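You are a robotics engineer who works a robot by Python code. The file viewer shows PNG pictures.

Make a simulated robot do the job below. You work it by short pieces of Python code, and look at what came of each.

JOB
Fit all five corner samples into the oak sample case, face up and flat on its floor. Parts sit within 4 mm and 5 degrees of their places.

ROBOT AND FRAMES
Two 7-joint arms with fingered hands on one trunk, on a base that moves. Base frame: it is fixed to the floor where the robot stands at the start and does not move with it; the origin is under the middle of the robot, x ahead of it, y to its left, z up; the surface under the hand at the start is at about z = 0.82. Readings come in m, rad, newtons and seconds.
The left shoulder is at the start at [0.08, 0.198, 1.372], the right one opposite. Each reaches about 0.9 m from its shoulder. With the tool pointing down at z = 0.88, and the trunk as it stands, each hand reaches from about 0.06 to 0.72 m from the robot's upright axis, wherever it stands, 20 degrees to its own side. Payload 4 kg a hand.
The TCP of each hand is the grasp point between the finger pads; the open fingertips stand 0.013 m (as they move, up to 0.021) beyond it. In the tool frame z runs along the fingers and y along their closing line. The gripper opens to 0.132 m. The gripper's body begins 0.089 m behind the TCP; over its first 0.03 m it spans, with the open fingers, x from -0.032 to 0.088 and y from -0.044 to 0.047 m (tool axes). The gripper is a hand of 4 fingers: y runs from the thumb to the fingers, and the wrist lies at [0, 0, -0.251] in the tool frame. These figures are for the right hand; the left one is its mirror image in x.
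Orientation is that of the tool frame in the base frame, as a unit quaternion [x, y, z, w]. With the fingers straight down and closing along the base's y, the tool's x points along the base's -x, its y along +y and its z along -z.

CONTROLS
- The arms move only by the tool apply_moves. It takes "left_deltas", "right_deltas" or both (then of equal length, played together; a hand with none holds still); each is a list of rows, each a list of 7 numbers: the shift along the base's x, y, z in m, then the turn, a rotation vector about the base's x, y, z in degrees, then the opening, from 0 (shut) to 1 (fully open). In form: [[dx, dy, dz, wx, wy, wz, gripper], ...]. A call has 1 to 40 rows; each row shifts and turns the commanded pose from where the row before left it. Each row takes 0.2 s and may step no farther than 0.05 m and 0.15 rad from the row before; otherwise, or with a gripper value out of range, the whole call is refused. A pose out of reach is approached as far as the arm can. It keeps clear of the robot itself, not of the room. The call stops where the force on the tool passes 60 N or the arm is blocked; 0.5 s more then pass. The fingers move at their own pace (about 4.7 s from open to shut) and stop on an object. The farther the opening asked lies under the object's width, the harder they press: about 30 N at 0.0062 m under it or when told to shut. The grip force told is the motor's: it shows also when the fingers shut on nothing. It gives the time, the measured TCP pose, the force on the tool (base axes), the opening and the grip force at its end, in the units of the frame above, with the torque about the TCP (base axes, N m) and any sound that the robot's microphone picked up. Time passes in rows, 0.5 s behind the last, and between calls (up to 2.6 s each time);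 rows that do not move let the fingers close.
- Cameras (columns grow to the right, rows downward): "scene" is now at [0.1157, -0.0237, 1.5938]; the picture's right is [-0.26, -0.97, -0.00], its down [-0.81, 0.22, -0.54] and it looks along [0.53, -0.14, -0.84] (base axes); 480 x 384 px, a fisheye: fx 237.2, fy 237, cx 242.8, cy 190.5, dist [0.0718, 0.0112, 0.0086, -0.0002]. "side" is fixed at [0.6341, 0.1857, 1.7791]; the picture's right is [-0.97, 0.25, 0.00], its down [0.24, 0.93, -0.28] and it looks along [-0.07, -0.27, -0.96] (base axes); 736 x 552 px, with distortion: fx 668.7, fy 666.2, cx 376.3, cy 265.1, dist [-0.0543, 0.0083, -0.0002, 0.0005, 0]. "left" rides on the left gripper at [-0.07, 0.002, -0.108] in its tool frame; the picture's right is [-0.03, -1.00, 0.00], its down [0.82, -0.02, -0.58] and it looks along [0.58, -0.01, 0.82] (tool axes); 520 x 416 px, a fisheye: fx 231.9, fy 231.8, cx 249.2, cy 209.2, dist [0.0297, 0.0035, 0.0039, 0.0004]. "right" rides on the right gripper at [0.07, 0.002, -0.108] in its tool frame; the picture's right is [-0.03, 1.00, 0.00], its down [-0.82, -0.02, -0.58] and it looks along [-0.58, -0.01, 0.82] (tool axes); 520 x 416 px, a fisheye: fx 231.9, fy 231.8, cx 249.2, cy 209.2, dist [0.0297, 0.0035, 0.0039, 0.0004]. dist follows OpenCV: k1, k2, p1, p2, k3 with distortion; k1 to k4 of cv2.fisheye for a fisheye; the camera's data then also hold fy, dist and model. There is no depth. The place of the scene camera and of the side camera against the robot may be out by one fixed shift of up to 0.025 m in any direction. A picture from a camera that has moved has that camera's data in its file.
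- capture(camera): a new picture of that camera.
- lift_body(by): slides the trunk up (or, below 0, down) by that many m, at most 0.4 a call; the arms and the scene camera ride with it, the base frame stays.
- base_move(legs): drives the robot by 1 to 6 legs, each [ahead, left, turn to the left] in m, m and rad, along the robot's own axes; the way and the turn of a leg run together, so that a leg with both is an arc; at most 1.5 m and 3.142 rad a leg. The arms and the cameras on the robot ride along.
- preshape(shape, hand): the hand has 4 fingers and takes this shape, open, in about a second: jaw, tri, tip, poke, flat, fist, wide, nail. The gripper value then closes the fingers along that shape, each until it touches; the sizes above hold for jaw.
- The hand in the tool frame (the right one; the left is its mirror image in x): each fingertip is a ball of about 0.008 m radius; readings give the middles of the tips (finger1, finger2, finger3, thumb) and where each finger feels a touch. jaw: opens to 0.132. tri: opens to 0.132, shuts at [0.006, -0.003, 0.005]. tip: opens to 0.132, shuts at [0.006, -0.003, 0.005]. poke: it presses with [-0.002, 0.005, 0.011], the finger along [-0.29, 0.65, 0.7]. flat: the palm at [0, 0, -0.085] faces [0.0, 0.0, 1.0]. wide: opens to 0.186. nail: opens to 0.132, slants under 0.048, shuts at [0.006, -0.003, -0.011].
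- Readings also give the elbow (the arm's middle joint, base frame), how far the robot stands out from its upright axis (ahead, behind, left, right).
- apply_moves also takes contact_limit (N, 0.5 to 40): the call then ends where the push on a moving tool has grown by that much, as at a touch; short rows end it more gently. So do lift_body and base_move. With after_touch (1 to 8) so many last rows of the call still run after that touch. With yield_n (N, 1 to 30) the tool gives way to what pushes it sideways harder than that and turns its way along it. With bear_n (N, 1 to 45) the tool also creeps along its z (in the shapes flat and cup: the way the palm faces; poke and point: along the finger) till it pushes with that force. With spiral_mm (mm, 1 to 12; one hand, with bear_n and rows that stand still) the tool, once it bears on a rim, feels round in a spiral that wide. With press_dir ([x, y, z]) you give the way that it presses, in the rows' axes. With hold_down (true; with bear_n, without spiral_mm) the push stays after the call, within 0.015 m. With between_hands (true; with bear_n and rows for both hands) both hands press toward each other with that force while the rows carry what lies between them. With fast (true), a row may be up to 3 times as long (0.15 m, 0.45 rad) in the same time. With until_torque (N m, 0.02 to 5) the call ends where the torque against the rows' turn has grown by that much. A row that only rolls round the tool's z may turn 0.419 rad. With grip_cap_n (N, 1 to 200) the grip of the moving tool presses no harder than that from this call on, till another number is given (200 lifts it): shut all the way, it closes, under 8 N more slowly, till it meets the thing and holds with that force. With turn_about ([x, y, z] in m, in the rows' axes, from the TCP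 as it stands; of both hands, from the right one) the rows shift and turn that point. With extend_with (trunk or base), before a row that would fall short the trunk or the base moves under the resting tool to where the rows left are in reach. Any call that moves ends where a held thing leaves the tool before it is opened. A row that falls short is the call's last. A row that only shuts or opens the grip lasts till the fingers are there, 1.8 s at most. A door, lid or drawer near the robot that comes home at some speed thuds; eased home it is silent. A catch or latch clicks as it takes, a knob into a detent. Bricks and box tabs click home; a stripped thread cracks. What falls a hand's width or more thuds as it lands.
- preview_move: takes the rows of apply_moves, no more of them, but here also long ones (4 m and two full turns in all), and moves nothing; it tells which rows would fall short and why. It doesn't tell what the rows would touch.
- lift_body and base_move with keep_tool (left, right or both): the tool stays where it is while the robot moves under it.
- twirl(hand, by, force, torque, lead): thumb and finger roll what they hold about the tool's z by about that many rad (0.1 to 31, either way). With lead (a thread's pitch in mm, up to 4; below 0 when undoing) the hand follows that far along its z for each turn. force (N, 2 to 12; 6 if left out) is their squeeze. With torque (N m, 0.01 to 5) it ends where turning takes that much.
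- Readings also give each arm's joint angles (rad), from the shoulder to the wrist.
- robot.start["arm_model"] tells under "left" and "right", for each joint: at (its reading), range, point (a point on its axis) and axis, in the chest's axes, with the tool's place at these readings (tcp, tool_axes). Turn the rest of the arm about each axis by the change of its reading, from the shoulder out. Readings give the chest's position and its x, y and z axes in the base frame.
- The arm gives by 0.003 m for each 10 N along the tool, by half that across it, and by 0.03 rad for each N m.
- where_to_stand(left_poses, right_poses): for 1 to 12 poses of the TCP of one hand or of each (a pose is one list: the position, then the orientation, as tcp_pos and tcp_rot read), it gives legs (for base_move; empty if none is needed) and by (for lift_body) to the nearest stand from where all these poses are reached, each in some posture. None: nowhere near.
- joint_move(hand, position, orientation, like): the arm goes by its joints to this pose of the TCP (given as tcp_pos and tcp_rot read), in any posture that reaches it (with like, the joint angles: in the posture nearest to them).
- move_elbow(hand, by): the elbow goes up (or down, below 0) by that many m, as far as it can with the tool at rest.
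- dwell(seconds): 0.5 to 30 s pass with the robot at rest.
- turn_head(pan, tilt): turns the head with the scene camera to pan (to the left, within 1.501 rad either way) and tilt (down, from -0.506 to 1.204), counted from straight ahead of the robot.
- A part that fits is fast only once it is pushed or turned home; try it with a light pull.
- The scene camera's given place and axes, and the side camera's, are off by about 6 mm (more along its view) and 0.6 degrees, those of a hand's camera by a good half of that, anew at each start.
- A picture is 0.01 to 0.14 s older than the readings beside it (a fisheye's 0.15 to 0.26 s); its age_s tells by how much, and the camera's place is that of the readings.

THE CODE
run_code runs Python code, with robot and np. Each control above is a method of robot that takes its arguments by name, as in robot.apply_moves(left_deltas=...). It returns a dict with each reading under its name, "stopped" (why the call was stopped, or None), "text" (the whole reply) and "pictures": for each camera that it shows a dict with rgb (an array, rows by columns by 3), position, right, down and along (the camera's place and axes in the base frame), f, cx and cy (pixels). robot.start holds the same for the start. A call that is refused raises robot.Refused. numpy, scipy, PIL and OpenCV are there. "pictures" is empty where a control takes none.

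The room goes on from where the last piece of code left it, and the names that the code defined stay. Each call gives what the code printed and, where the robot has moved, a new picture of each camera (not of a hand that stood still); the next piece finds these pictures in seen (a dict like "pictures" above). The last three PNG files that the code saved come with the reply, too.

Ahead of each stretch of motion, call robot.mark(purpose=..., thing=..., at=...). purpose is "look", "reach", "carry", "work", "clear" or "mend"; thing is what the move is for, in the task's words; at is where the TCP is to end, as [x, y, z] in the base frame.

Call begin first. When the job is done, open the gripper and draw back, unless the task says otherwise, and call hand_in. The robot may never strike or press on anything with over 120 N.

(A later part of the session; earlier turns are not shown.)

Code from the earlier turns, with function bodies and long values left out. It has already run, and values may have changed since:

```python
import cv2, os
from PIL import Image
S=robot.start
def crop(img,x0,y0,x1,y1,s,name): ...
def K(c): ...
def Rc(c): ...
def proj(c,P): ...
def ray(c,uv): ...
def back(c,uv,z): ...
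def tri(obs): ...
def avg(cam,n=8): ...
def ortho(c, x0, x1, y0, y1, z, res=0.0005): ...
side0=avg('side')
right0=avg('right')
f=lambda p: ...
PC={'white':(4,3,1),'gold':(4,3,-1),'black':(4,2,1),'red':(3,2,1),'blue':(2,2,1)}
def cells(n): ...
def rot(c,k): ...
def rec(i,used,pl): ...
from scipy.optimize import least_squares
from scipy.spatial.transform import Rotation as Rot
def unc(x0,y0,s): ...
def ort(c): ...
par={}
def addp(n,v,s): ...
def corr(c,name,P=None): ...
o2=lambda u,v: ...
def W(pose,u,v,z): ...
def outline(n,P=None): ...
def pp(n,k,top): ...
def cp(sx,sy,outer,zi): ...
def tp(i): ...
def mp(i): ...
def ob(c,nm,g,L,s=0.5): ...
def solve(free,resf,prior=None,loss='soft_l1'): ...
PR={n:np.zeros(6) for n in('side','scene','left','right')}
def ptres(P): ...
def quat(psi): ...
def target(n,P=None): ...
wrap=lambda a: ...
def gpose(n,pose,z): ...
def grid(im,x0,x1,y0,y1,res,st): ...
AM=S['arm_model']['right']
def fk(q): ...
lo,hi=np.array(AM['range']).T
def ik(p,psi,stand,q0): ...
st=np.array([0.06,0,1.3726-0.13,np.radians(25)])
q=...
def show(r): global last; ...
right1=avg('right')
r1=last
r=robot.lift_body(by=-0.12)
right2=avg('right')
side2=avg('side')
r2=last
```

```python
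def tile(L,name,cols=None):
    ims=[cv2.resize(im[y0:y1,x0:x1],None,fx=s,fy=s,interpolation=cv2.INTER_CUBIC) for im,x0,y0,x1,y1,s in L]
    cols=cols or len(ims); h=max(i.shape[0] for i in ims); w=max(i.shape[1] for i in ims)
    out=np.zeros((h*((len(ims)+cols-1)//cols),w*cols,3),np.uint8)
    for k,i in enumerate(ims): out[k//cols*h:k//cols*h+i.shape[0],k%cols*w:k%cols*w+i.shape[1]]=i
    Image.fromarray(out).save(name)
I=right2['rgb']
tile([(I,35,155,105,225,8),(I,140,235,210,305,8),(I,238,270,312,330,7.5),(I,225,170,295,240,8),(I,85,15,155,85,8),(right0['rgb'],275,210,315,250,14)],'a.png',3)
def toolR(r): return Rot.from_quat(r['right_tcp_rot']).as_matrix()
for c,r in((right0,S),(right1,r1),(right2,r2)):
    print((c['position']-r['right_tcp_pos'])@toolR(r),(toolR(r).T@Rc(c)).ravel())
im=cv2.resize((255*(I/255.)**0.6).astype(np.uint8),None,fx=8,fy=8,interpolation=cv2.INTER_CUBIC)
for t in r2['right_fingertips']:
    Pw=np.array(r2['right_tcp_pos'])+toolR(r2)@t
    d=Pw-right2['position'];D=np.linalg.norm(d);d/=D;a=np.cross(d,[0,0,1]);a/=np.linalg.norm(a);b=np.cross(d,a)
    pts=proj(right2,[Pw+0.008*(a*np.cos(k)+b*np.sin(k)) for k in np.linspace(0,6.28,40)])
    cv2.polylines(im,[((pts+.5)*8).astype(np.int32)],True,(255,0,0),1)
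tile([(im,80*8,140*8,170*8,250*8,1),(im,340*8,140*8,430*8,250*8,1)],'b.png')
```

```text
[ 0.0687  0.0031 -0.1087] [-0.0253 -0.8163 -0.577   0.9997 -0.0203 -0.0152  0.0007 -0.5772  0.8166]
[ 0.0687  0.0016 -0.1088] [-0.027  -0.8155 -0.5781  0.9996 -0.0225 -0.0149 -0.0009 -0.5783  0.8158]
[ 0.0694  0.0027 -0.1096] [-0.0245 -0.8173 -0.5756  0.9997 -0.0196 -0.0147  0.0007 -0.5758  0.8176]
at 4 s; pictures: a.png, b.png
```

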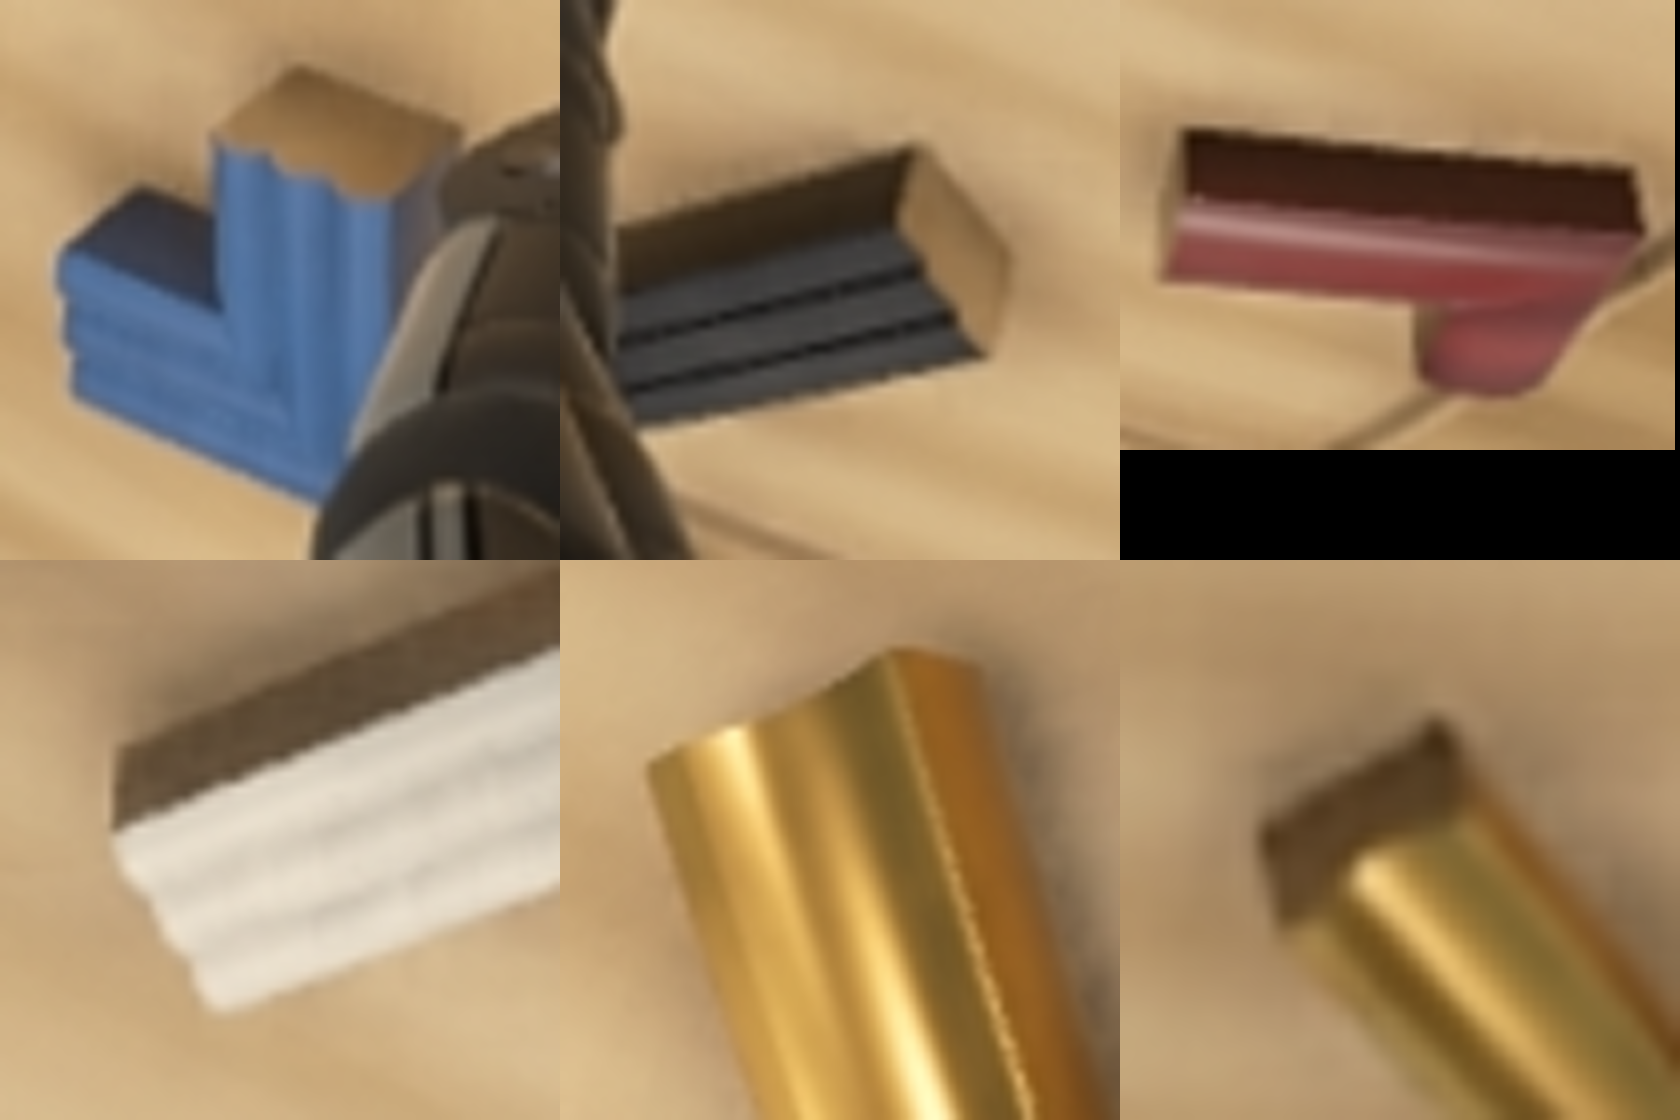

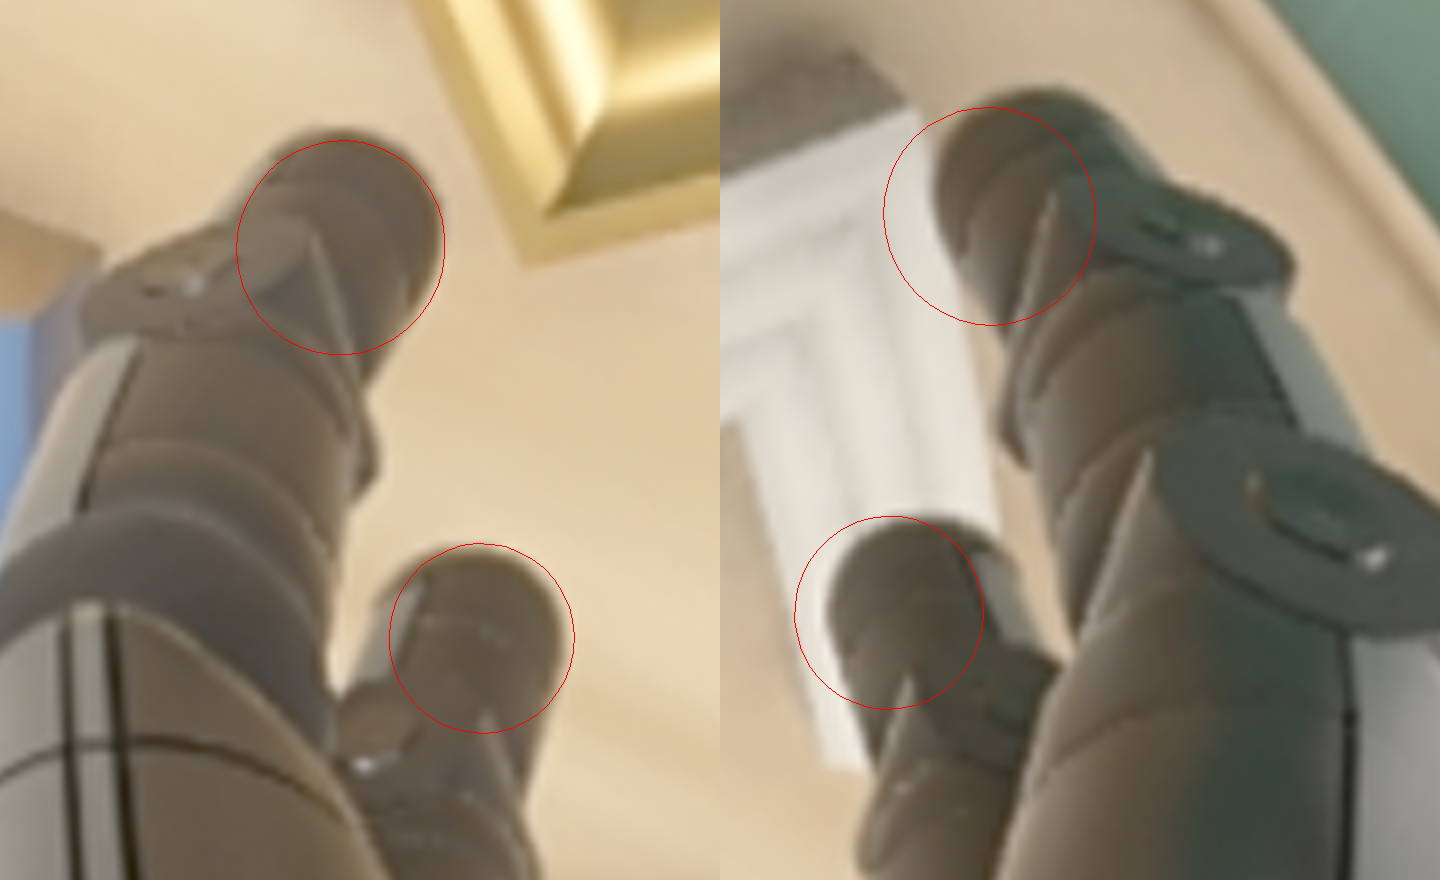

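```python
from scipy.ndimage import map_coordinates, gaussian_filter
for c,r in((right0,S),(right1,r1),(right2,r2)): print(c['position'],r['right_tcp_pos'])
VIEWS={}
def addview(k,c,cam,r=None,s=(0.0005,0.0012)):
    VIEWS[k]=dict(c=c,cam=cam,r=r,im=gaussian_filter(c['rgb'].astype(float),(0.5,0.5,0)))
    addp('v_'+k,[0]*6,[s[0]]*3+[s[1]]*3);PR['v_'+k]=np.zeros(6)
def vcam(k,P=None):
    v=VIEWS[k]; return corr(corr(v['c'],v['cam'],P),'v_'+k,P)
addview('s0',side0,'side',s=(1e-5,1e-5));addview('r0',right0,'right',S);addview('r1',right1,'right',r1);addview('r2',right2,'right',r2)
for n in PC: addp('h_'+n,[0.018,0.018],.01)
# an instance: (piece, pose parameter, z index or None for a free 6-dof pose)
def frame(inst,P):
    n,pn,zi=inst; q=P[pn]
    if zi is None: return np.array([q[0],q[1],q[3]]),Rot.from_euler('ZYX',[q[2],q[4],q[5]]).as_matrix()
    return np.array([q[0],q[1],P['z'][zi]]),Rot.from_euler('z',q[2]).as_matrix()
ORD=['O','LO','LI','I','SI','SO']
def verts(inst,P):
    n=inst[0]
    if n=='case':
        return {(sx,sy,o,zi):cp(sx,sy,o,zi)(dict(P,case=P[inst[1]])) for sx in(-1,1) for sy in(-1,1) for o,zi in((1,0),(1,2),(0,2),(0,3))}
    t,R=frame(inst,P);o=outline(n,P);h=P['h_'+n]
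    return {(k,top):t+R@[o[k][0],o[k][1],top*h[0 if 'O' in k else 1]] for k in ORD for top in(0,1)}
def edgelist(inst,C):
    V=verts(inst,par);E=[]
    if inst[0]=='case':
        cs=[(-1,-1),(1,-1),(1,1),(-1,1)]
        for a,b in zip(cs,cs[1:]+cs[:1]):
            for o,zi in((1,0),(0,3)):
                A,B=V[a+(o,2)],V[b+(o,2)];nn=np.cross(B-A,[0,0,1])*(1 if o else -1);nn/=np.linalg.norm(nn)
                d=C-(A+B)/2;f=nn@d/abs(d[2])
                E.append((a+(o,2),b+(o,2),1 if (f<0 or f>0.25) else 3))
                if f>0.3: E.append((a+(o,zi),b+(o,zi),1.5))
        return E
    s=PC[inst[0]][2];fs=[]
    for a,b in zip(ORD,ORD[1:]+ORD[:1]):
        A,B=V[a,1],V[b,1];nn=np.cross(B-A,[0,0,1])*s;nn/=np.linalg.norm(nn);d=C-(A+B)/2;f=nn@d/abs(d[2]);fs.append(f)
        end=(a,b) in(('LO','LI'),('SI','SO'))
        if f>0.18: E.append(((a,0),(b,0),1))
        if end:
            if -0.25<f<0.0: E.append(((a,1),(b,1),1.5+8*abs(f)))
        elif f>0.18 or -0.7<f<0: E.append(((a,1),(b,1),1))
    for i,k in enumerate(ORD):
        if k!='I' and max(fs[i],fs[i-1])>0.4 and not(0<min(fs[i],fs[i-1])<0.2): E.append(((k,0),(k,1),1))
    return E
def inside(inst,X,m=0):
    if inst[0]=='case':
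        q=par[inst[1]];L=np.abs((X-[q[0],q[1],0])@Rot.from_euler('z',q[2]).as_matrix());d=par['cdim']/2
        return (L[...,0]<d[2]+m)&(L[...,1]<d[3]+m)&(L[...,2]<par['z'][2]+m)&((L[...,0]>d[0]-m)|(L[...,1]>d[1]-m))
    t,R=frame(inst,par);L=(X-t)@R;a,b,s=PC[inst[0]];p,w=par['pd'][:2];h=w/2+m;u=L[...,0];v=L[...,1]*s
    return (L[...,2]>-m)&(L[...,2]<(par['h_'+inst[0]].min()+m if m<0 else 0.02+m))&(u>-h)&(v>-h)&(((v<h)&(u<(a-1)*p+h))|((u<h)&(v<(b-1)*p+h)))
def handmask(k):
    v=VIEWS[k]
    if 'mask' in v: return v['mask']
    H,Wd=v['im'].shape[:2];m=np.zeros((H,Wd),np.uint8)
    if v['cam']=='right':
        c=vcam(k);r=v['r'];m[335:]=1
        yy,xx=np.mgrid[:H,:Wd];m[np.hypot(xx-249,yy-209)>262]=1
        for t in np.array(r['right_fingertips']):
            sg=np.sign(t[1]);ch=[t,t+[0,0,-0.025],np.array([t[0],sg*max(0.5*abs(t[1])+0.025,0.04),-0.05]),np.array([t[0],sg*0.03,-0.085])]
            for (a,b),rr in zip(zip(ch,ch[1:]),((.0095,.012),(.012,.013),(.013,.014))):
                for s in np.linspace(0,1,8):
                    X=np.array(r['right_tcp_pos'])+toolR(r)@(a+(b-a)*s)
                    cv2.fillConvexPoly(m,ring(c,X,rr[0]+(rr[1]-rr[0])*s,np.linspace(0,6.28,24)).astype(np.int32),1)
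    m[:3]=1;m[-3:]=1;m[:,:3]=1;m[:,-3:]=1
    return m
def ring(c,X,rad,ang):
    d=X-c['position'];d/=np.linalg.norm(d);a=np.cross(c['down'],d);a/=np.linalg.norm(a);b=np.cross(d,a)
    return proj(c,X+rad*(np.outer(np.cos(ang),a)+np.outer(np.sin(ang),b)))
def search(im,p,nr,rad,thr=4):
    ts=np.arange(-rad-.5,rad+.51,0.125);q=p[:,None,:]+ts[None,:,None]*nr[:,None,:]
    v=np.stack([map_coordinates(im[...,i],[q[...,1],q[...,0]],order=3,prefilter=False,mode='nearest') for i in range(3)],-1)
    g=np.linalg.norm(v[:,8:]-v[:,:-8],axis=-1);t=ts[4:-4];j=g.argmax(1)
    return p+t[j][:,None]*nr,(j>0)&(j<len(t)-1)&(g.max(1)>thr)
def match(k,insts,rad,occ=None,skip=None):
    c=vcam(k);v=VIEWS[k];m=handmask(k);out=[]
    for inst in insts:
        V=verts(inst,par)
        for a,b,sg in edgelist(inst,c['position']):
            if skip and skip(inst,a,b): continue
            A,B=V[a],V[b];L=np.linalg.norm(np.diff(proj(c,[A,B]),axis=0))
            if L<7: continue
            s=np.linspace(2.5/L,1-2.5/L,max(2,min(40,int(L/3))));X=A+np.outer(s,B-A);p=proj(c,X);tg=proj(c,X+(B-A)*1e-3)-p;tg/=np.linalg.norm(tg,axis=1,keepdims=True);nr=tg[:,::-1]*[1,-1]
            ok=(p[:,0]>0)&(p[:,1]>0)&(p[:,0]<m.shape[1]-1)&(p[:,1]<m.shape[0]-1);ok[ok]&=m[p[ok,1].round().astype(int),p[ok,0].round().astype(int)]==0
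            d=c['position']-X;d/=np.linalg.norm(d,axis=1,keepdims=True);Y=X[:,None]+d[:,None]*np.arange(0.003,0.09,0.001)[None,:,None]
            for o in (occ or insts): ok&=~inside(o,Y,-0.0004 if o==inst else 0.0006).any(1)
            if not ok.any(): continue
            q,g=search(v['im'],p[ok],nr[ok],rad)
            if g.sum()>=2: out.append((k,inst,a,b,s[ok][g],q[g],nr[ok][g],sg*0.25*np.sqrt(max(1,g.sum()/3))))
    return out
def eres(M,P):
    cs={};vs={};R=[]
    for k,inst,a,b,s,q,nr,sg in M:
        if k not in cs: cs[k]=vcam(k,P)
        if inst not in vs: vs[inst]=verts(inst,P)
        A,B=vs[inst][a],vs[inst][b];R.append(((proj(cs[k],A+np.outer(s,B-A))-q)*nr).sum(1)/sg)
    return np.concatenate(R)
def overlay(k,insts,M,box,s,name=None):
    x0,y0,x1,y1=box;c=vcam(k);im=cv2.resize(c['rgb'][y0:y1,x0:x1],None,fx=s,fy=s,interpolation=cv2.INTER_CUBIC);T=lambda p:(((p-[x0,y0]+.5)*s-.5)*16).astype(np.int32)
    for inst in insts:
        V=verts(inst,par)
        for a,b,_ in edgelist(inst,c['position']): cv2.polylines(im,[T(proj(c,V[a]+np.outer(np.linspace(0,1,20),V[b]-V[a])))],False,(0,255,255),1,cv2.LINE_AA,4)
    for m in M:
        if m[0]==k:
            for p in T(m[5]): cv2.circle(im,tuple(int(x) for x in p),24,(255,0,255),-1,cv2.LINE_AA,4)
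    if name: Image.fromarray(im).save(name)
    return im
TIPOB=[((0.018,-0.074,0.005),unc(80,140,8)(338,234)),((-0.018,-0.074,0.005),unc(80,140,8)(468,640)),((0.018,0.074,0.005),unc(340,140,8)(1038-720,196)),((-0.018,0.074,0.005),unc(340,140,8)(922-720,611))]
def tipres(P):
    R=[]
    for k,v in VIEWS.items():
        if v['cam']=='right' and v.get('use',True):
            c=vcam(k,P);r=v['r']
            R+=[((proj(c,np.array(r['right_tcp_pos'])+np.array([t for t,_ in TIPOB])@toolR(r).T)-np.array([u for _,u in TIPOB]))/2.2).ravel()]
    return np.concatenate(R)
ob(right1,'right',unc(60,10,3.5),[(pp('gold','O',1),422,432),(pp('gold','LO',1),326,131),(pp('white','LO',1),640,511),(pp('white','SO',1),988,578),(pp('white','I',1),880,482),(pp('black','LI',0),494,666),(pp('red','LO',0),653,773),(pp('blue','LI',0),216,420),(tp(0),1184,507)])
ob(right2,'right',unc(0,30,3),[(pp('gold','O',1),437,431),(pp('gold','LO',1),287,34),(pp('gold','SO',1),733,360),(pp('white','LO',1),717,521),(pp('white','O',0),1068,347),(pp('white','I',1),1028,487),(pp('black','LI',0),554,669),(pp('red','LO',0),738,772),(pp('blue','LI',0),216,399),(tp(0),1339,493)])
base=[n for n in par if not n.startswith(('v_','h_'))]
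solve(base,lambda P:np.r_[ptres(P),tipres(P)],PR)
TR=[(n,n,1) for n in PC];CASE=('case','case',0)
for rad in(3,2,1.5):
    M0=sum([match(k,TR+[CASE],rad if k in('r1','r2') else 1.5) for k in VIEWS],[])
    sd,r=solve(list(par),lambda P:np.r_[ptres(P)/3,tipres(P),eres(M0,P)],PR)
for n in par: print(n,par[n],sd[n])
overlay('r2',TR+[CASE],M0,(20,10,400,335),4,'a.png');overlay('r1',TR,M0,(80,20,360,280),5,'b.png');overlay('s0',TR+[CASE],M0,(130,50,440,515),3.2,'c.png');
```

```text
[ 0.2904 -0.4775  1.1401] [0.3591, -0.4806, 1.0314]
[ 0.5363 -0.3046  1.1404] [0.5982, -0.2757, 1.0314]
[ 0.5341 -0.3043  1.0209] [0.5974, -0.2761, 0.9112]
side [ 0.0129 -0.0082  0.0021  0.0067 -0.0063  0.0048] [0.0025 0.0024 0.0023 0.0023 0.0025 0.0017]
scene [ 0.0048  0.0003 -0.0072  0.0006  0.001   0.0003] [0.0083 0.0082 0.0096 0.0083 0.0082 0.0076]
right [-0.0009  0.0006  0.003   0.0043 -0.0028 -0.0015] [0.0005 0.0005 0.0008 0.0012 0.0013 0.0015]
left [-0.0006  0.     -0.0008  0.0004 -0.0009  0.0005] [0.0023 0.0022 0.0023 0.0048 0.0046 0.0047]
case [ 0.6473  0.1104 -0.0778] [0.0009 0.0011 0.0023]
cdim [0.1237 0.1822 0.148  0.2079] [0.0005 0.0007 0.0005 0.0006]
z [0.8205 0.826  0.8522 0.8399 0.8309] [0.0011 0.0009 0.001  0.0011 0.0019]
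pd [0.0304 0.0281 0.0183 0.0186] [0.0001 0.0001 0.0008 0.0013]
white [ 0.5739 -0.1879 -0.686 ] [0.0006 0.0006 0.0025]
gold [ 0.6307 -0.3505 -2.5009] [0.0007 0.0005 0.0022]
black [ 0.8356 -0.355   2.3867] [0.001  0.0008 0.0032]
red [ 0.7752 -0.1233 -1.3394] [0.0009 0.0008 0.0038]
blue [ 0.7273 -0.4317  3.1559] [0.0009 0.0007 0.0037]
tray [ 0.5382 -0.0455  0.9099 -0.1102  0.835  -0.5613  0.4642 -0.4979] [0.0013 0.0018 0.0025 0.0026 0.0027 0.0028 0.002  0.002 ]
mat [ 0.3454 -0.2992  0.8058  0.2288  0.4356  0.2971] [0.0031 0.0037 0.0039 0.0038 0.0032 0.0035]
v_s0 [ 0. -0.  0.  0.  0.  0.] [0. 0. 0. 0. 0. 0.]
v_r0 [-0.0003  0.0003 -0.0004 -0.0011  0.0013 -0.0002] [0.0004 0.0004 0.0005 0.001  0.0009 0.0008]
v_r1 [ 0.0006 -0.0005 -0.0003  0.0016 -0.0005 -0.0006] [0.0003 0.0004 0.0004 0.0011 0.0008 0.0008]
v_r2 [-0.0001  0.0004  0.0013 -0.0005 -0.0012  0.0004] [0.0003 0.0003 0.0004 0.0009 0.0008 0.0007]
h_white [0.0183 0.0182] [0.0003 0.0004]
h_gold [0.0184 0.0195] [0.0003 0.0003]
h_black [0.0191 0.017 ] [0.0004 0.0002]
h_red [0.0153 0.0174] [0.0003 0.0006]
h_blue [0.0183 0.0185] [0.0003 0.0002]
at 4 s; pictures: a.png, b.png, c.png
```

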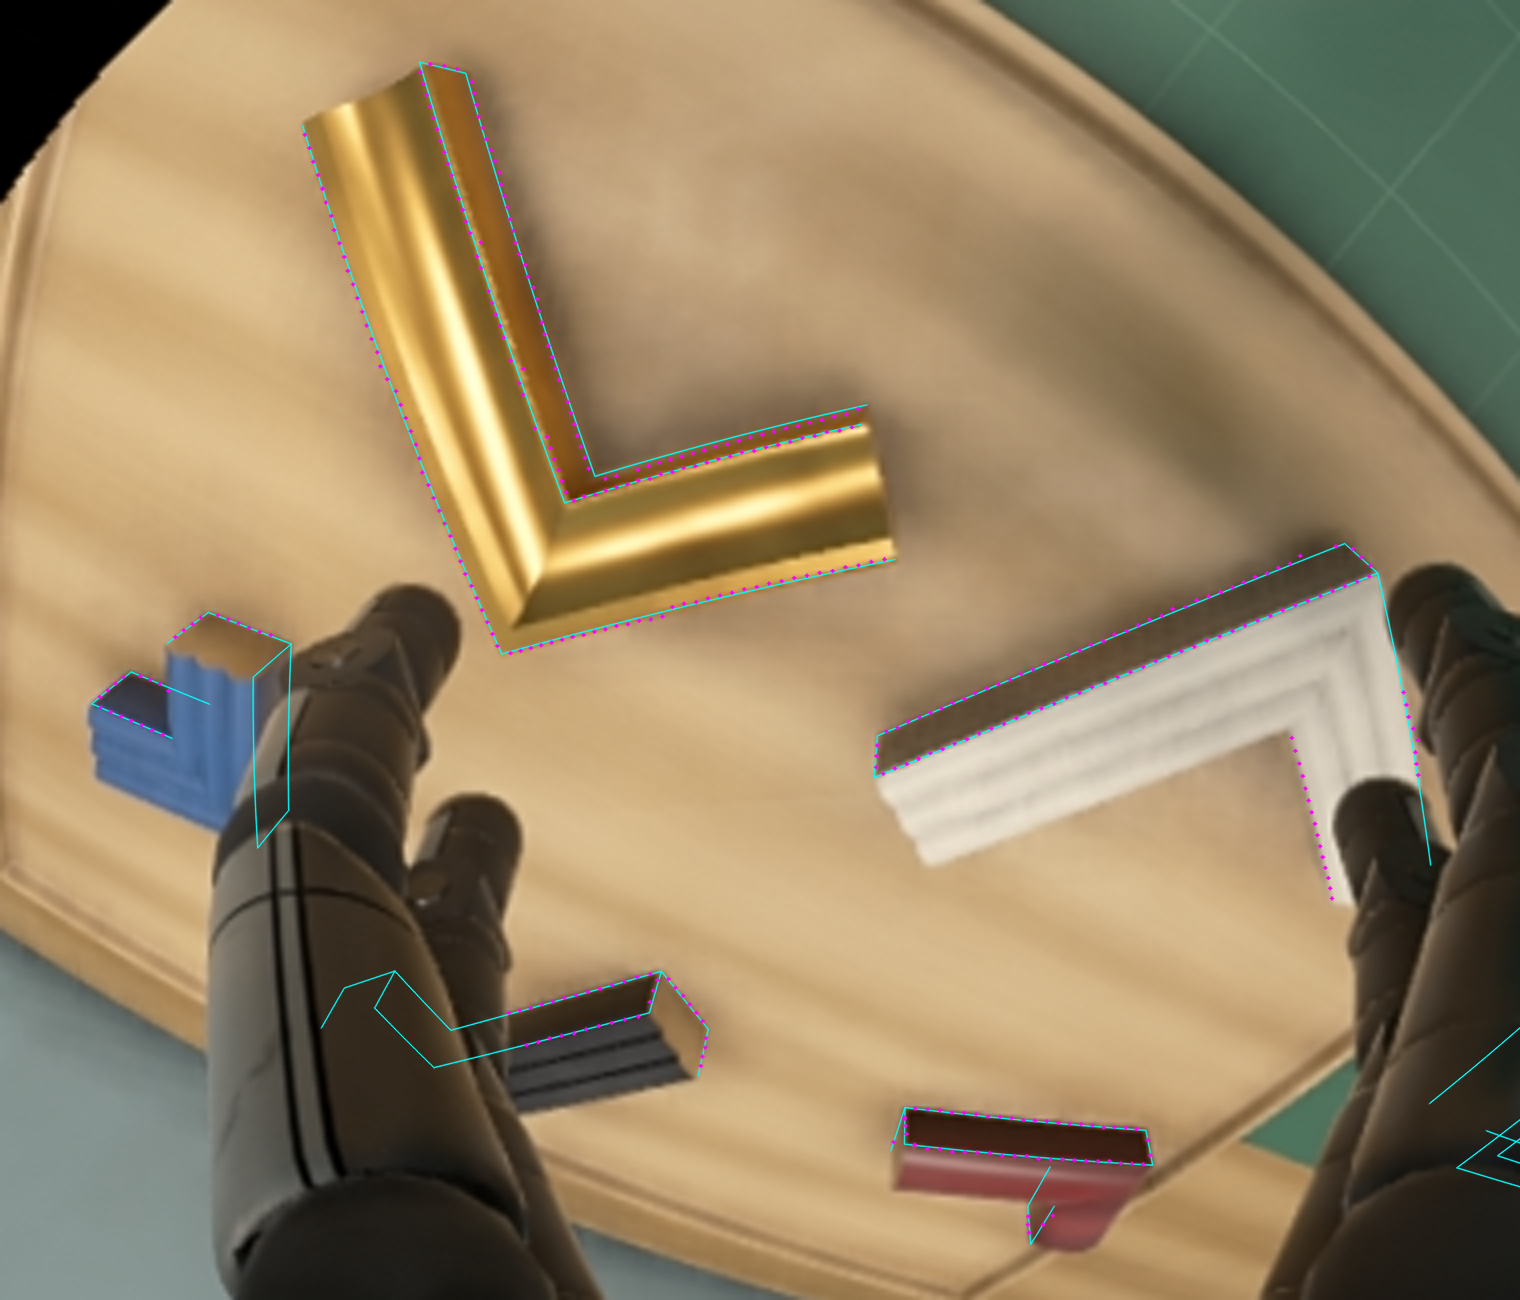

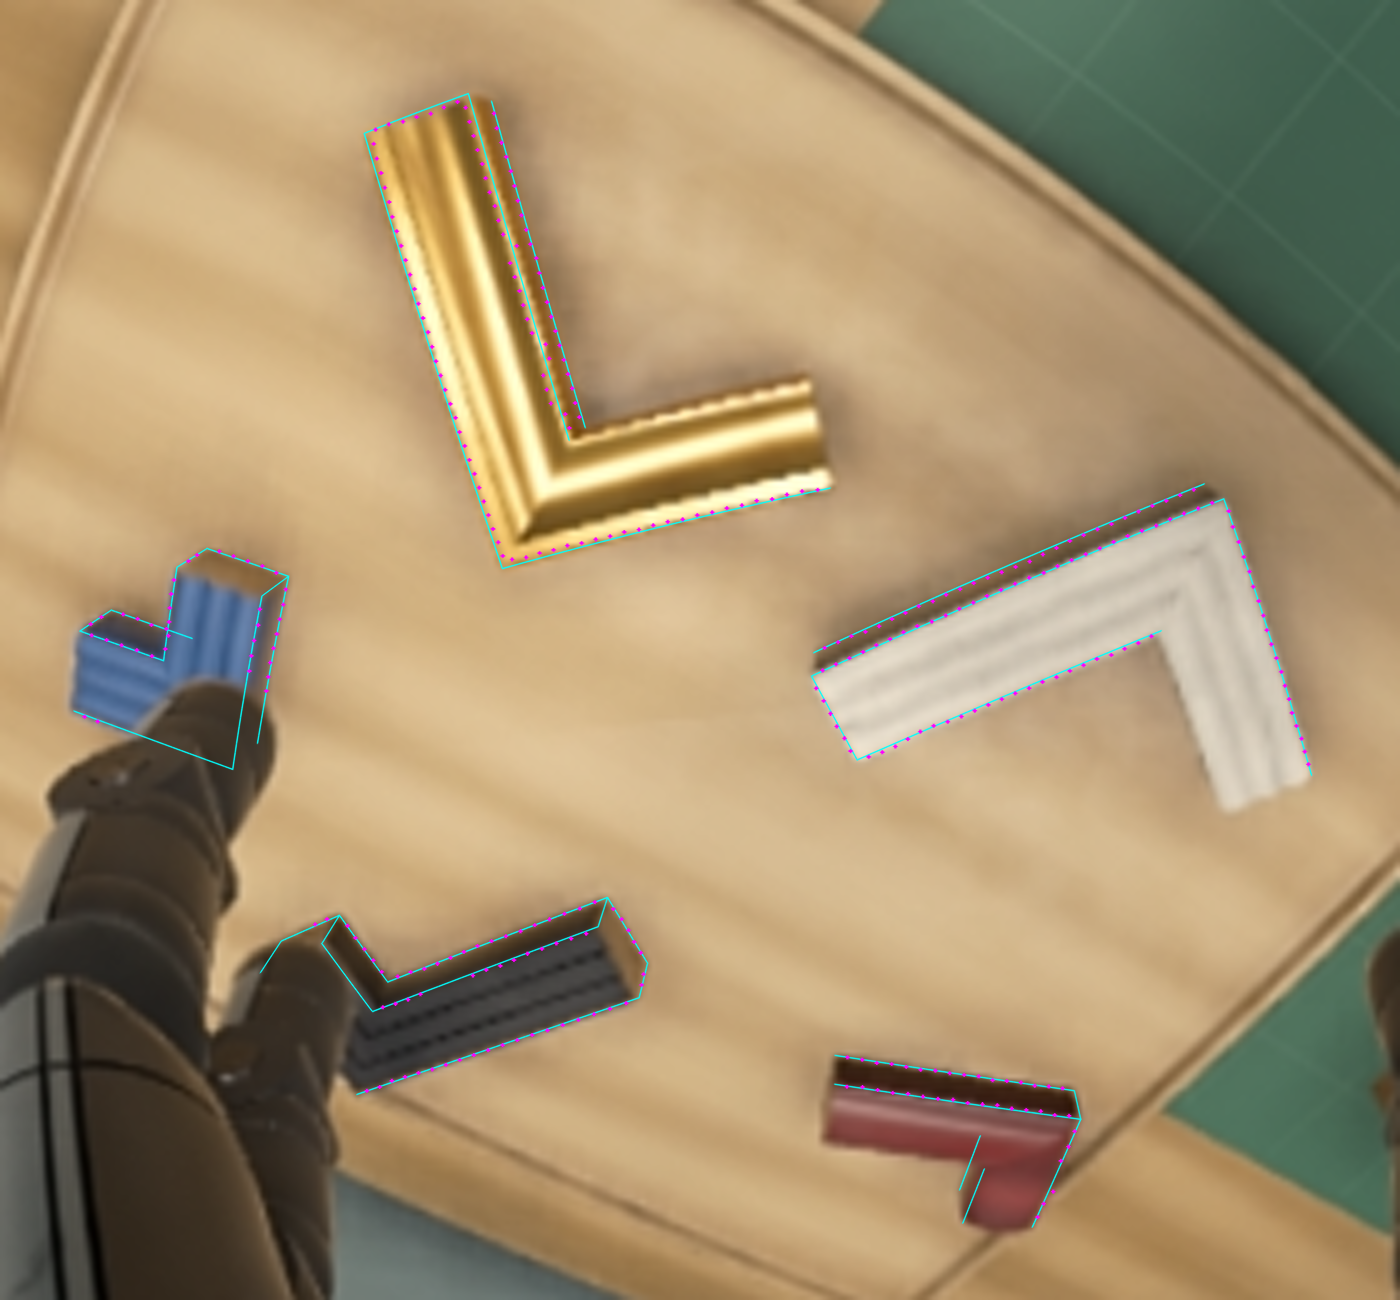

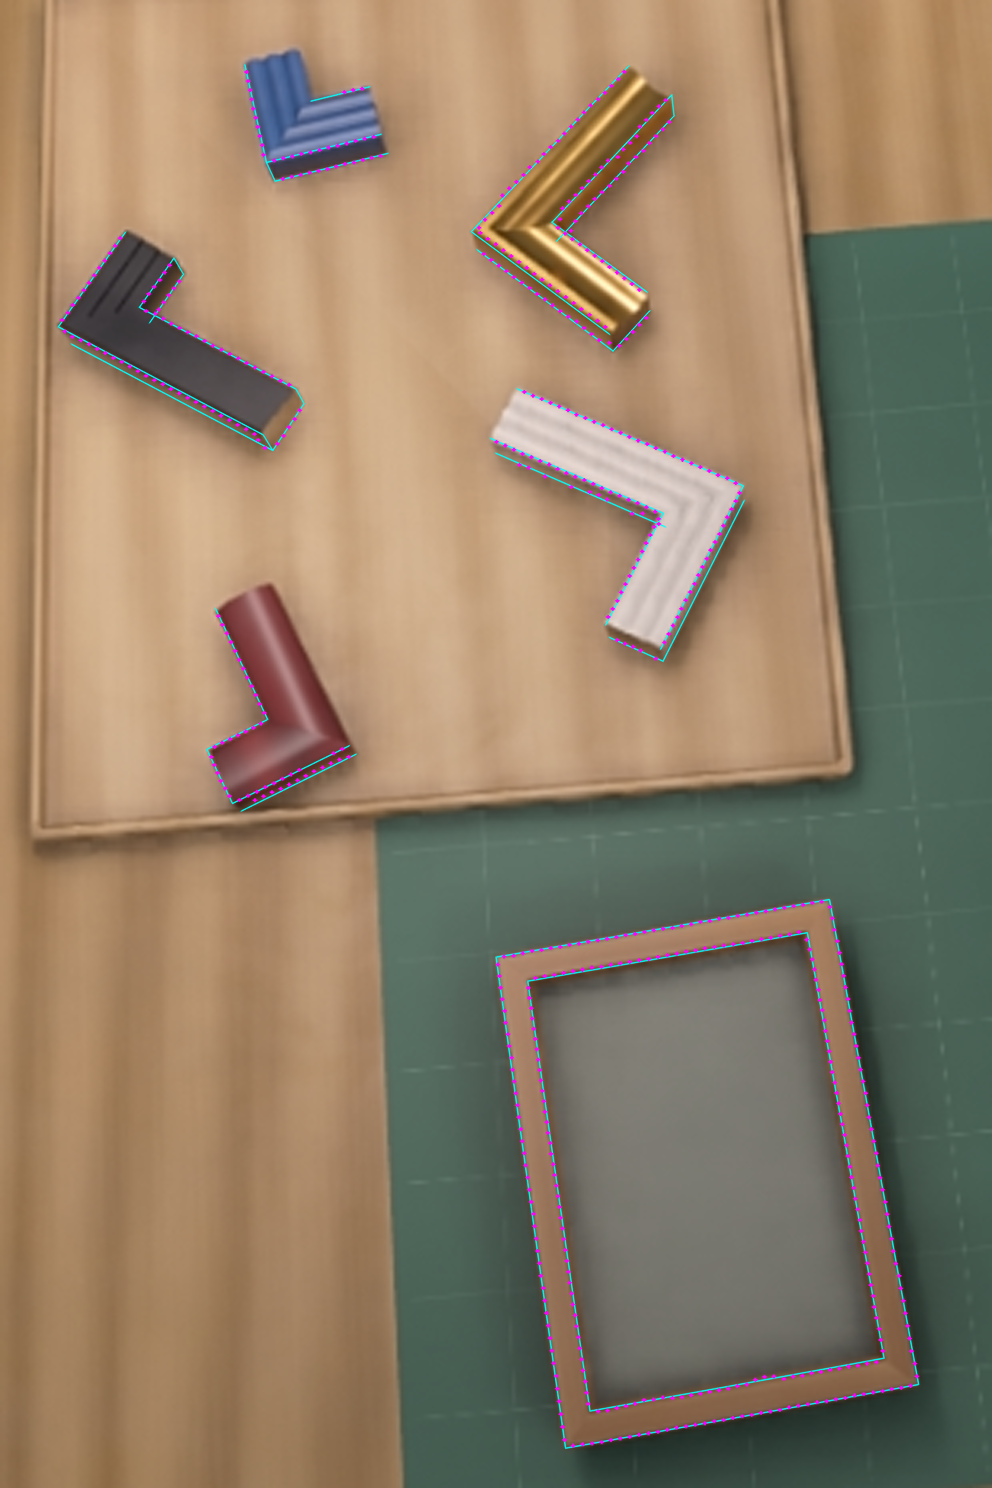

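```python
from scipy.spatial.transform import Slerp
def cur(): return np.array(last['right_tcp_pos']),Rot.from_quat(last['right_tcp_rot'])
def rows_to(pts,R1,g,vmax=0.04,wmax=0.13,nmin=2,start=None,rwin=(0,1),blend=0.04,g0=None):
    p0,R0=start or cur(); P=[p0]+[np.array(p,float) for p in pts]; D=[P[0]]
    for i in range(1,len(P)-1):
        a,b,c=P[i-1:i+2]; la,lc=np.linalg.norm(a-b),np.linalg.norm(c-b)
        A=b+(a-b)*min(blend/la,0.5);C=b+(c-b)*min(2*blend/lc,0.5)
        D+=[(1-t)**2*A+2*t*(1-t)*b+t*t*C for t in np.linspace(0,1,15)]
    D=np.array(D+[P[-1]]);L=np.r_[0,np.cumsum(np.linalg.norm(np.diff(D,axis=0),axis=1))];L/=max(L[-1],1e-9)
    w=(R1*R0.inv()).as_rotvec()
    for n in range(nmin,41):
        t=(np.arange(n)+.5)/n;v=np.minimum(1,np.minimum(t,1-t)/0.28);s=np.r_[0,np.cumsum(v)]/v.sum()
        X=np.stack([np.interp(s,L,D[:,i]) for i in range(3)],1);f=np.clip((s-rwin[0])/(rwin[1]-rwin[0]),0,1)
        dX=np.diff(X,axis=0);dw=np.outer(np.diff(f),w)
        if np.linalg.norm(dX,axis=1).max()<=vmax and np.linalg.norm(dw,axis=1).max()<=wmax: break
    return [list(map(float,[*dX[i],*np.degrees(dw[i]),g if (g0 is None or s[i]>rwin[0]) else g0])) for i in range(n)]
def go(pts,R1,g,kw={},**k):
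    r=robot.apply_moves(right_deltas=rows_to(pts,R1,g,**k),**kw);show(r);return r
RQ=lambda a:Rot.from_quat(quat(a))
def snap(k,n=6): addview(k,avg('right',n),'right',last); c=VIEWS[k]['c']; print('cam in tool',(c['position']-last['right_tcp_pos'])@toolR(last))
p,a=gpose('gold',par['gold'],0.88)
robot.mark(purpose='reach',thing='gold corner sample',at=[float(p[0]),float(p[1]),0.85])
go([p+[0,0.005,0.02],p],RQ(a),0.046/0.132,nmin=14)
snap('r3')
M3=match('r3',TR,4);overlay('r3',TR,M3,(60,20,480,340),3.5,'a.png');
```

```text
t 8.1 stop None pos [ 0.5925 -0.3785  0.881 ] ypr [36.47  0.29 -0.15] F [0.0, 0.0, 0.2] M [-0.02, -0.02, -0.02] w 0.0451 g 0.1
  tips [[0.0181, 0.0305, 0.005], [-0.0182, 0.0296, 0.0051], [-0.0183, -0.0303, 0.0048], [0.0182, -0.0306, 0.0048]]
cam in tool [ 0.0692  0.0024 -0.108 ]
at 8 s; pictures: scene, right, side, a.png
```

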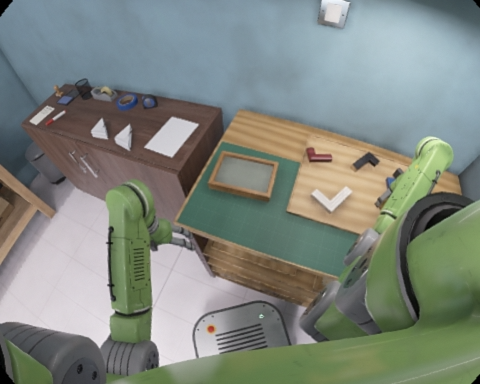

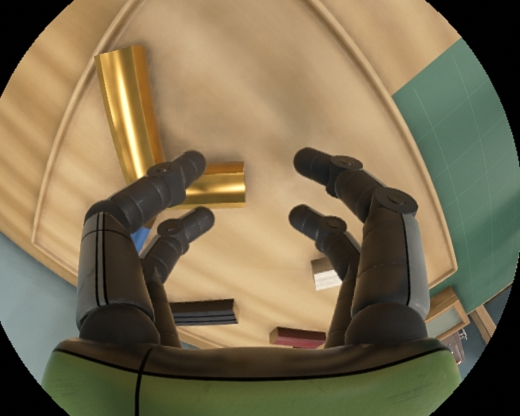

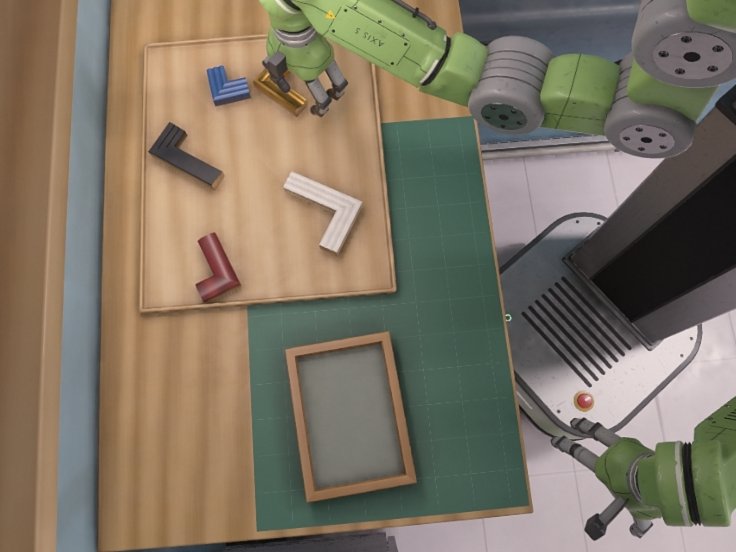

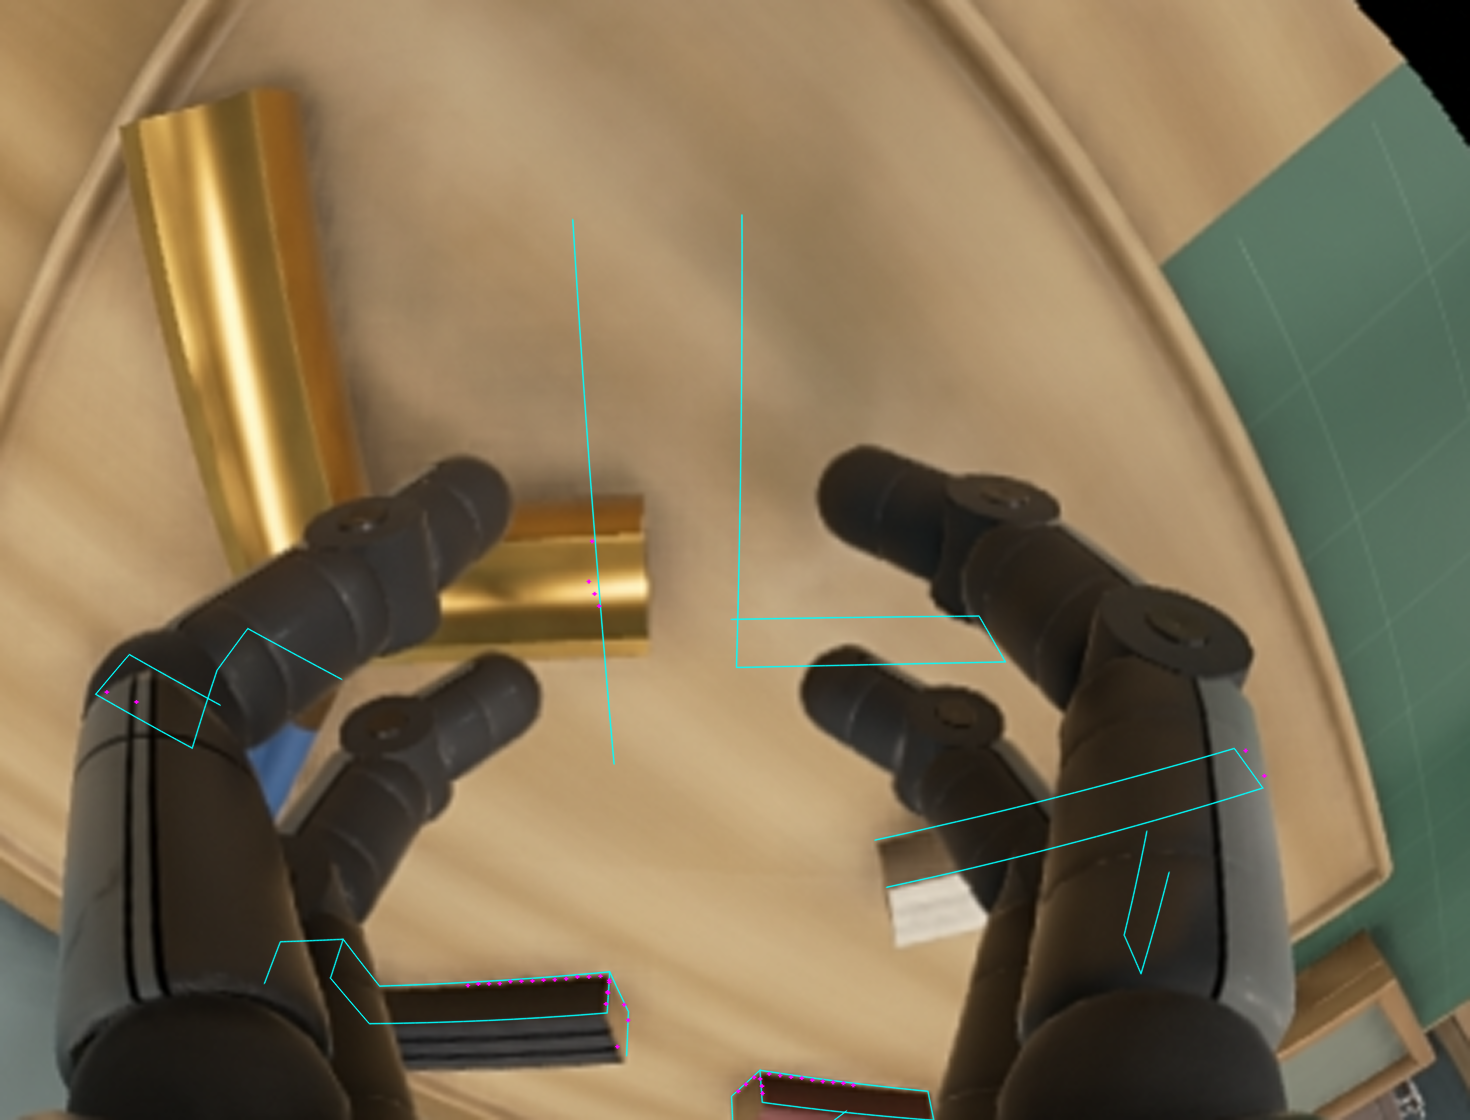

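```python
print(last['text'])
side3=avg('side')
tile([(side2['rgb'],130,20,440,515,2.4),(side3['rgb'],130,20,440,515,2.4)],'b.png')
def handmask(k):
    v=VIEWS[k]
    if 'mask' in v: return v['mask']
    H,Wd=v['im'].shape[:2];m=np.zeros((H,Wd),np.uint8)
    if v['cam']=='right':
        c=vcam(k);r=v['r'];m[340:]=1
        yy,xx=np.mgrid[:H,:Wd];m[np.hypot(xx-249,yy-209)>262]=1
        for t in np.array(r['right_fingertips']):
            sg=np.sign(t[1]);ay=abs(t[1]);kn=np.array([t[0],sg*(0.060+0.1*(ay-0.03)),-0.038]);ch=[t,t+(kn-t)*0.42,kn,np.array([t[0],sg*0.04,-0.088])]
            for (a,b),rr in zip(zip(ch,ch[1:]),((.0095,.0125),(.0125,.014),(.014,.014))):
                for s in np.linspace(0,1,8):
                    X=np.array(r['right_tcp_pos'])+toolR(r)@(a+(b-a)*s)
                    cv2.fillConvexPoly(m,ring(c,X,rr[0]+(rr[1]-rr[0])*s,np.linspace(0,6.28,24)).round().astype(np.int32),1)
    m[:3]=1;m[-3:]=1;m[:,:3]=1;m[:,-3:]=1
    return m
g=unc(60,20,3.5);c=vcam('r3')
A=back(c,[g(120,127),g(250,90),g(645,535),g(650,655)],0.8445);o=outline('gold');Lp=np.array([o[k] for k in('LO','LI','SI','SO')])
def fit2(A,Lp):
    a=(A[:,0]+1j*A[:,1]);l=Lp[:,0]+1j*Lp[:,1];th=np.angle(((a-a.mean())*np.conj(l-l.mean())).sum());t=a.mean()-l.mean()*np.exp(1j*th);print('res',np.abs(a-t-l*np.exp(1j*th)));return [t.real,t.imag,th]
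addp('gold2',fit2(A,Lp),1);print(par['gold'],par['gold2'])
TR2=[('gold','gold2',1)]+[t for t in TR if t[0]!='gold']
for rad in (3,1.5):
    M3=match('r3',TR2+[CASE],rad);sd,r=solve(['gold2','v_r3'],lambda P:eres(M3,P),PR)
print(par['gold2'],sd['gold2'],par['v_r3'])
overlay('r3',TR2+[CASE],M3,(60,20,490,350),3.5,'a.png')
im=c['rgb'].copy();im[handmask('r3')>0,2]=200;crop(im,0,0,520,416,2,'c.png')
```

```text
time_s: 8.1
left_tcp_pos: [0.3342, 0.2766, 0.8677]
left_tcp_rot: [-0.225, 0.974, 0.001, -0.001]
left_contact_force: [0.1, -0.6, -0.3]
left_moment: [-0.03, 0.01, 0.0]
left_gripper_width: 0.1317
left_grasp_force: 0.1
left_shape: jaw
left_fingertips: [[-0.0184, 0.0739, 0.0055], [0.0179, 0.074, 0.0044], [0.0183, -0.0741, 0.0048], [-0.0179, -0.0739, 0.0051]]
left_joint angles: [-0.225, -0.843, 1.447, 1.393, 2.026, 2.66, -2.461]
left_elbow: [0.0476, 0.2111, 1.0255]
right_tcp_pos: [0.5925, -0.3785, 0.881]
right_tcp_rot: [-0.313, 0.95, -0.002, -0.002]
right_contact_force: [0.0, 0.0, 0.2]
right_moment: [-0.02, -0.02, -0.02]
right_gripper_width: 0.0451
right_grasp_force: 0.1
right_shape: jaw
right_fingertips: [[0.0181, 0.0305, 0.005], [-0.0182, 0.0296, 0.0051], [-0.0183, -0.0303, 0.0048], [0.0182, -0.0306, 0.0048]]
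right_joint angles: [1.016, -0.127, 1.197, 0.929, 2.026, 2.655, -0.74]
right_elbow: [0.3433, -0.2206, 1.0373]
right joints allow a turn about the tool's z of: [3.84, -2.443]
trunk travel left (down, up): [-0.661, 0.179]
robot x, y, heading: [0.0601, -0.0012, 0.454]
stands out: [0.461, 0.275, 0.289, 0.642]
chest position: [0.0647, -0.0035, 1.2543]
chest axes: [[0.8984, 0.4391, -0.0011], [-0.4391, 0.8984, 0.001], [0.0015, -0.0005, 1.0]]
head pan, tilt: [-0.262, 0.995]
res [0.0009 0.0007 0.001  0.0007]
[ 0.6307 -0.3505 -2.5009] [ 0.6544 -0.4321 -2.4772]
[ 0.6541 -0.4327 -2.4806] [0.0003 0.0004 0.0025] [ 0.0002 -0.0003  0.001   0.0009 -0.0001 -0.0001]
at 8 s; pictures: b.png, a.png, c.png
```

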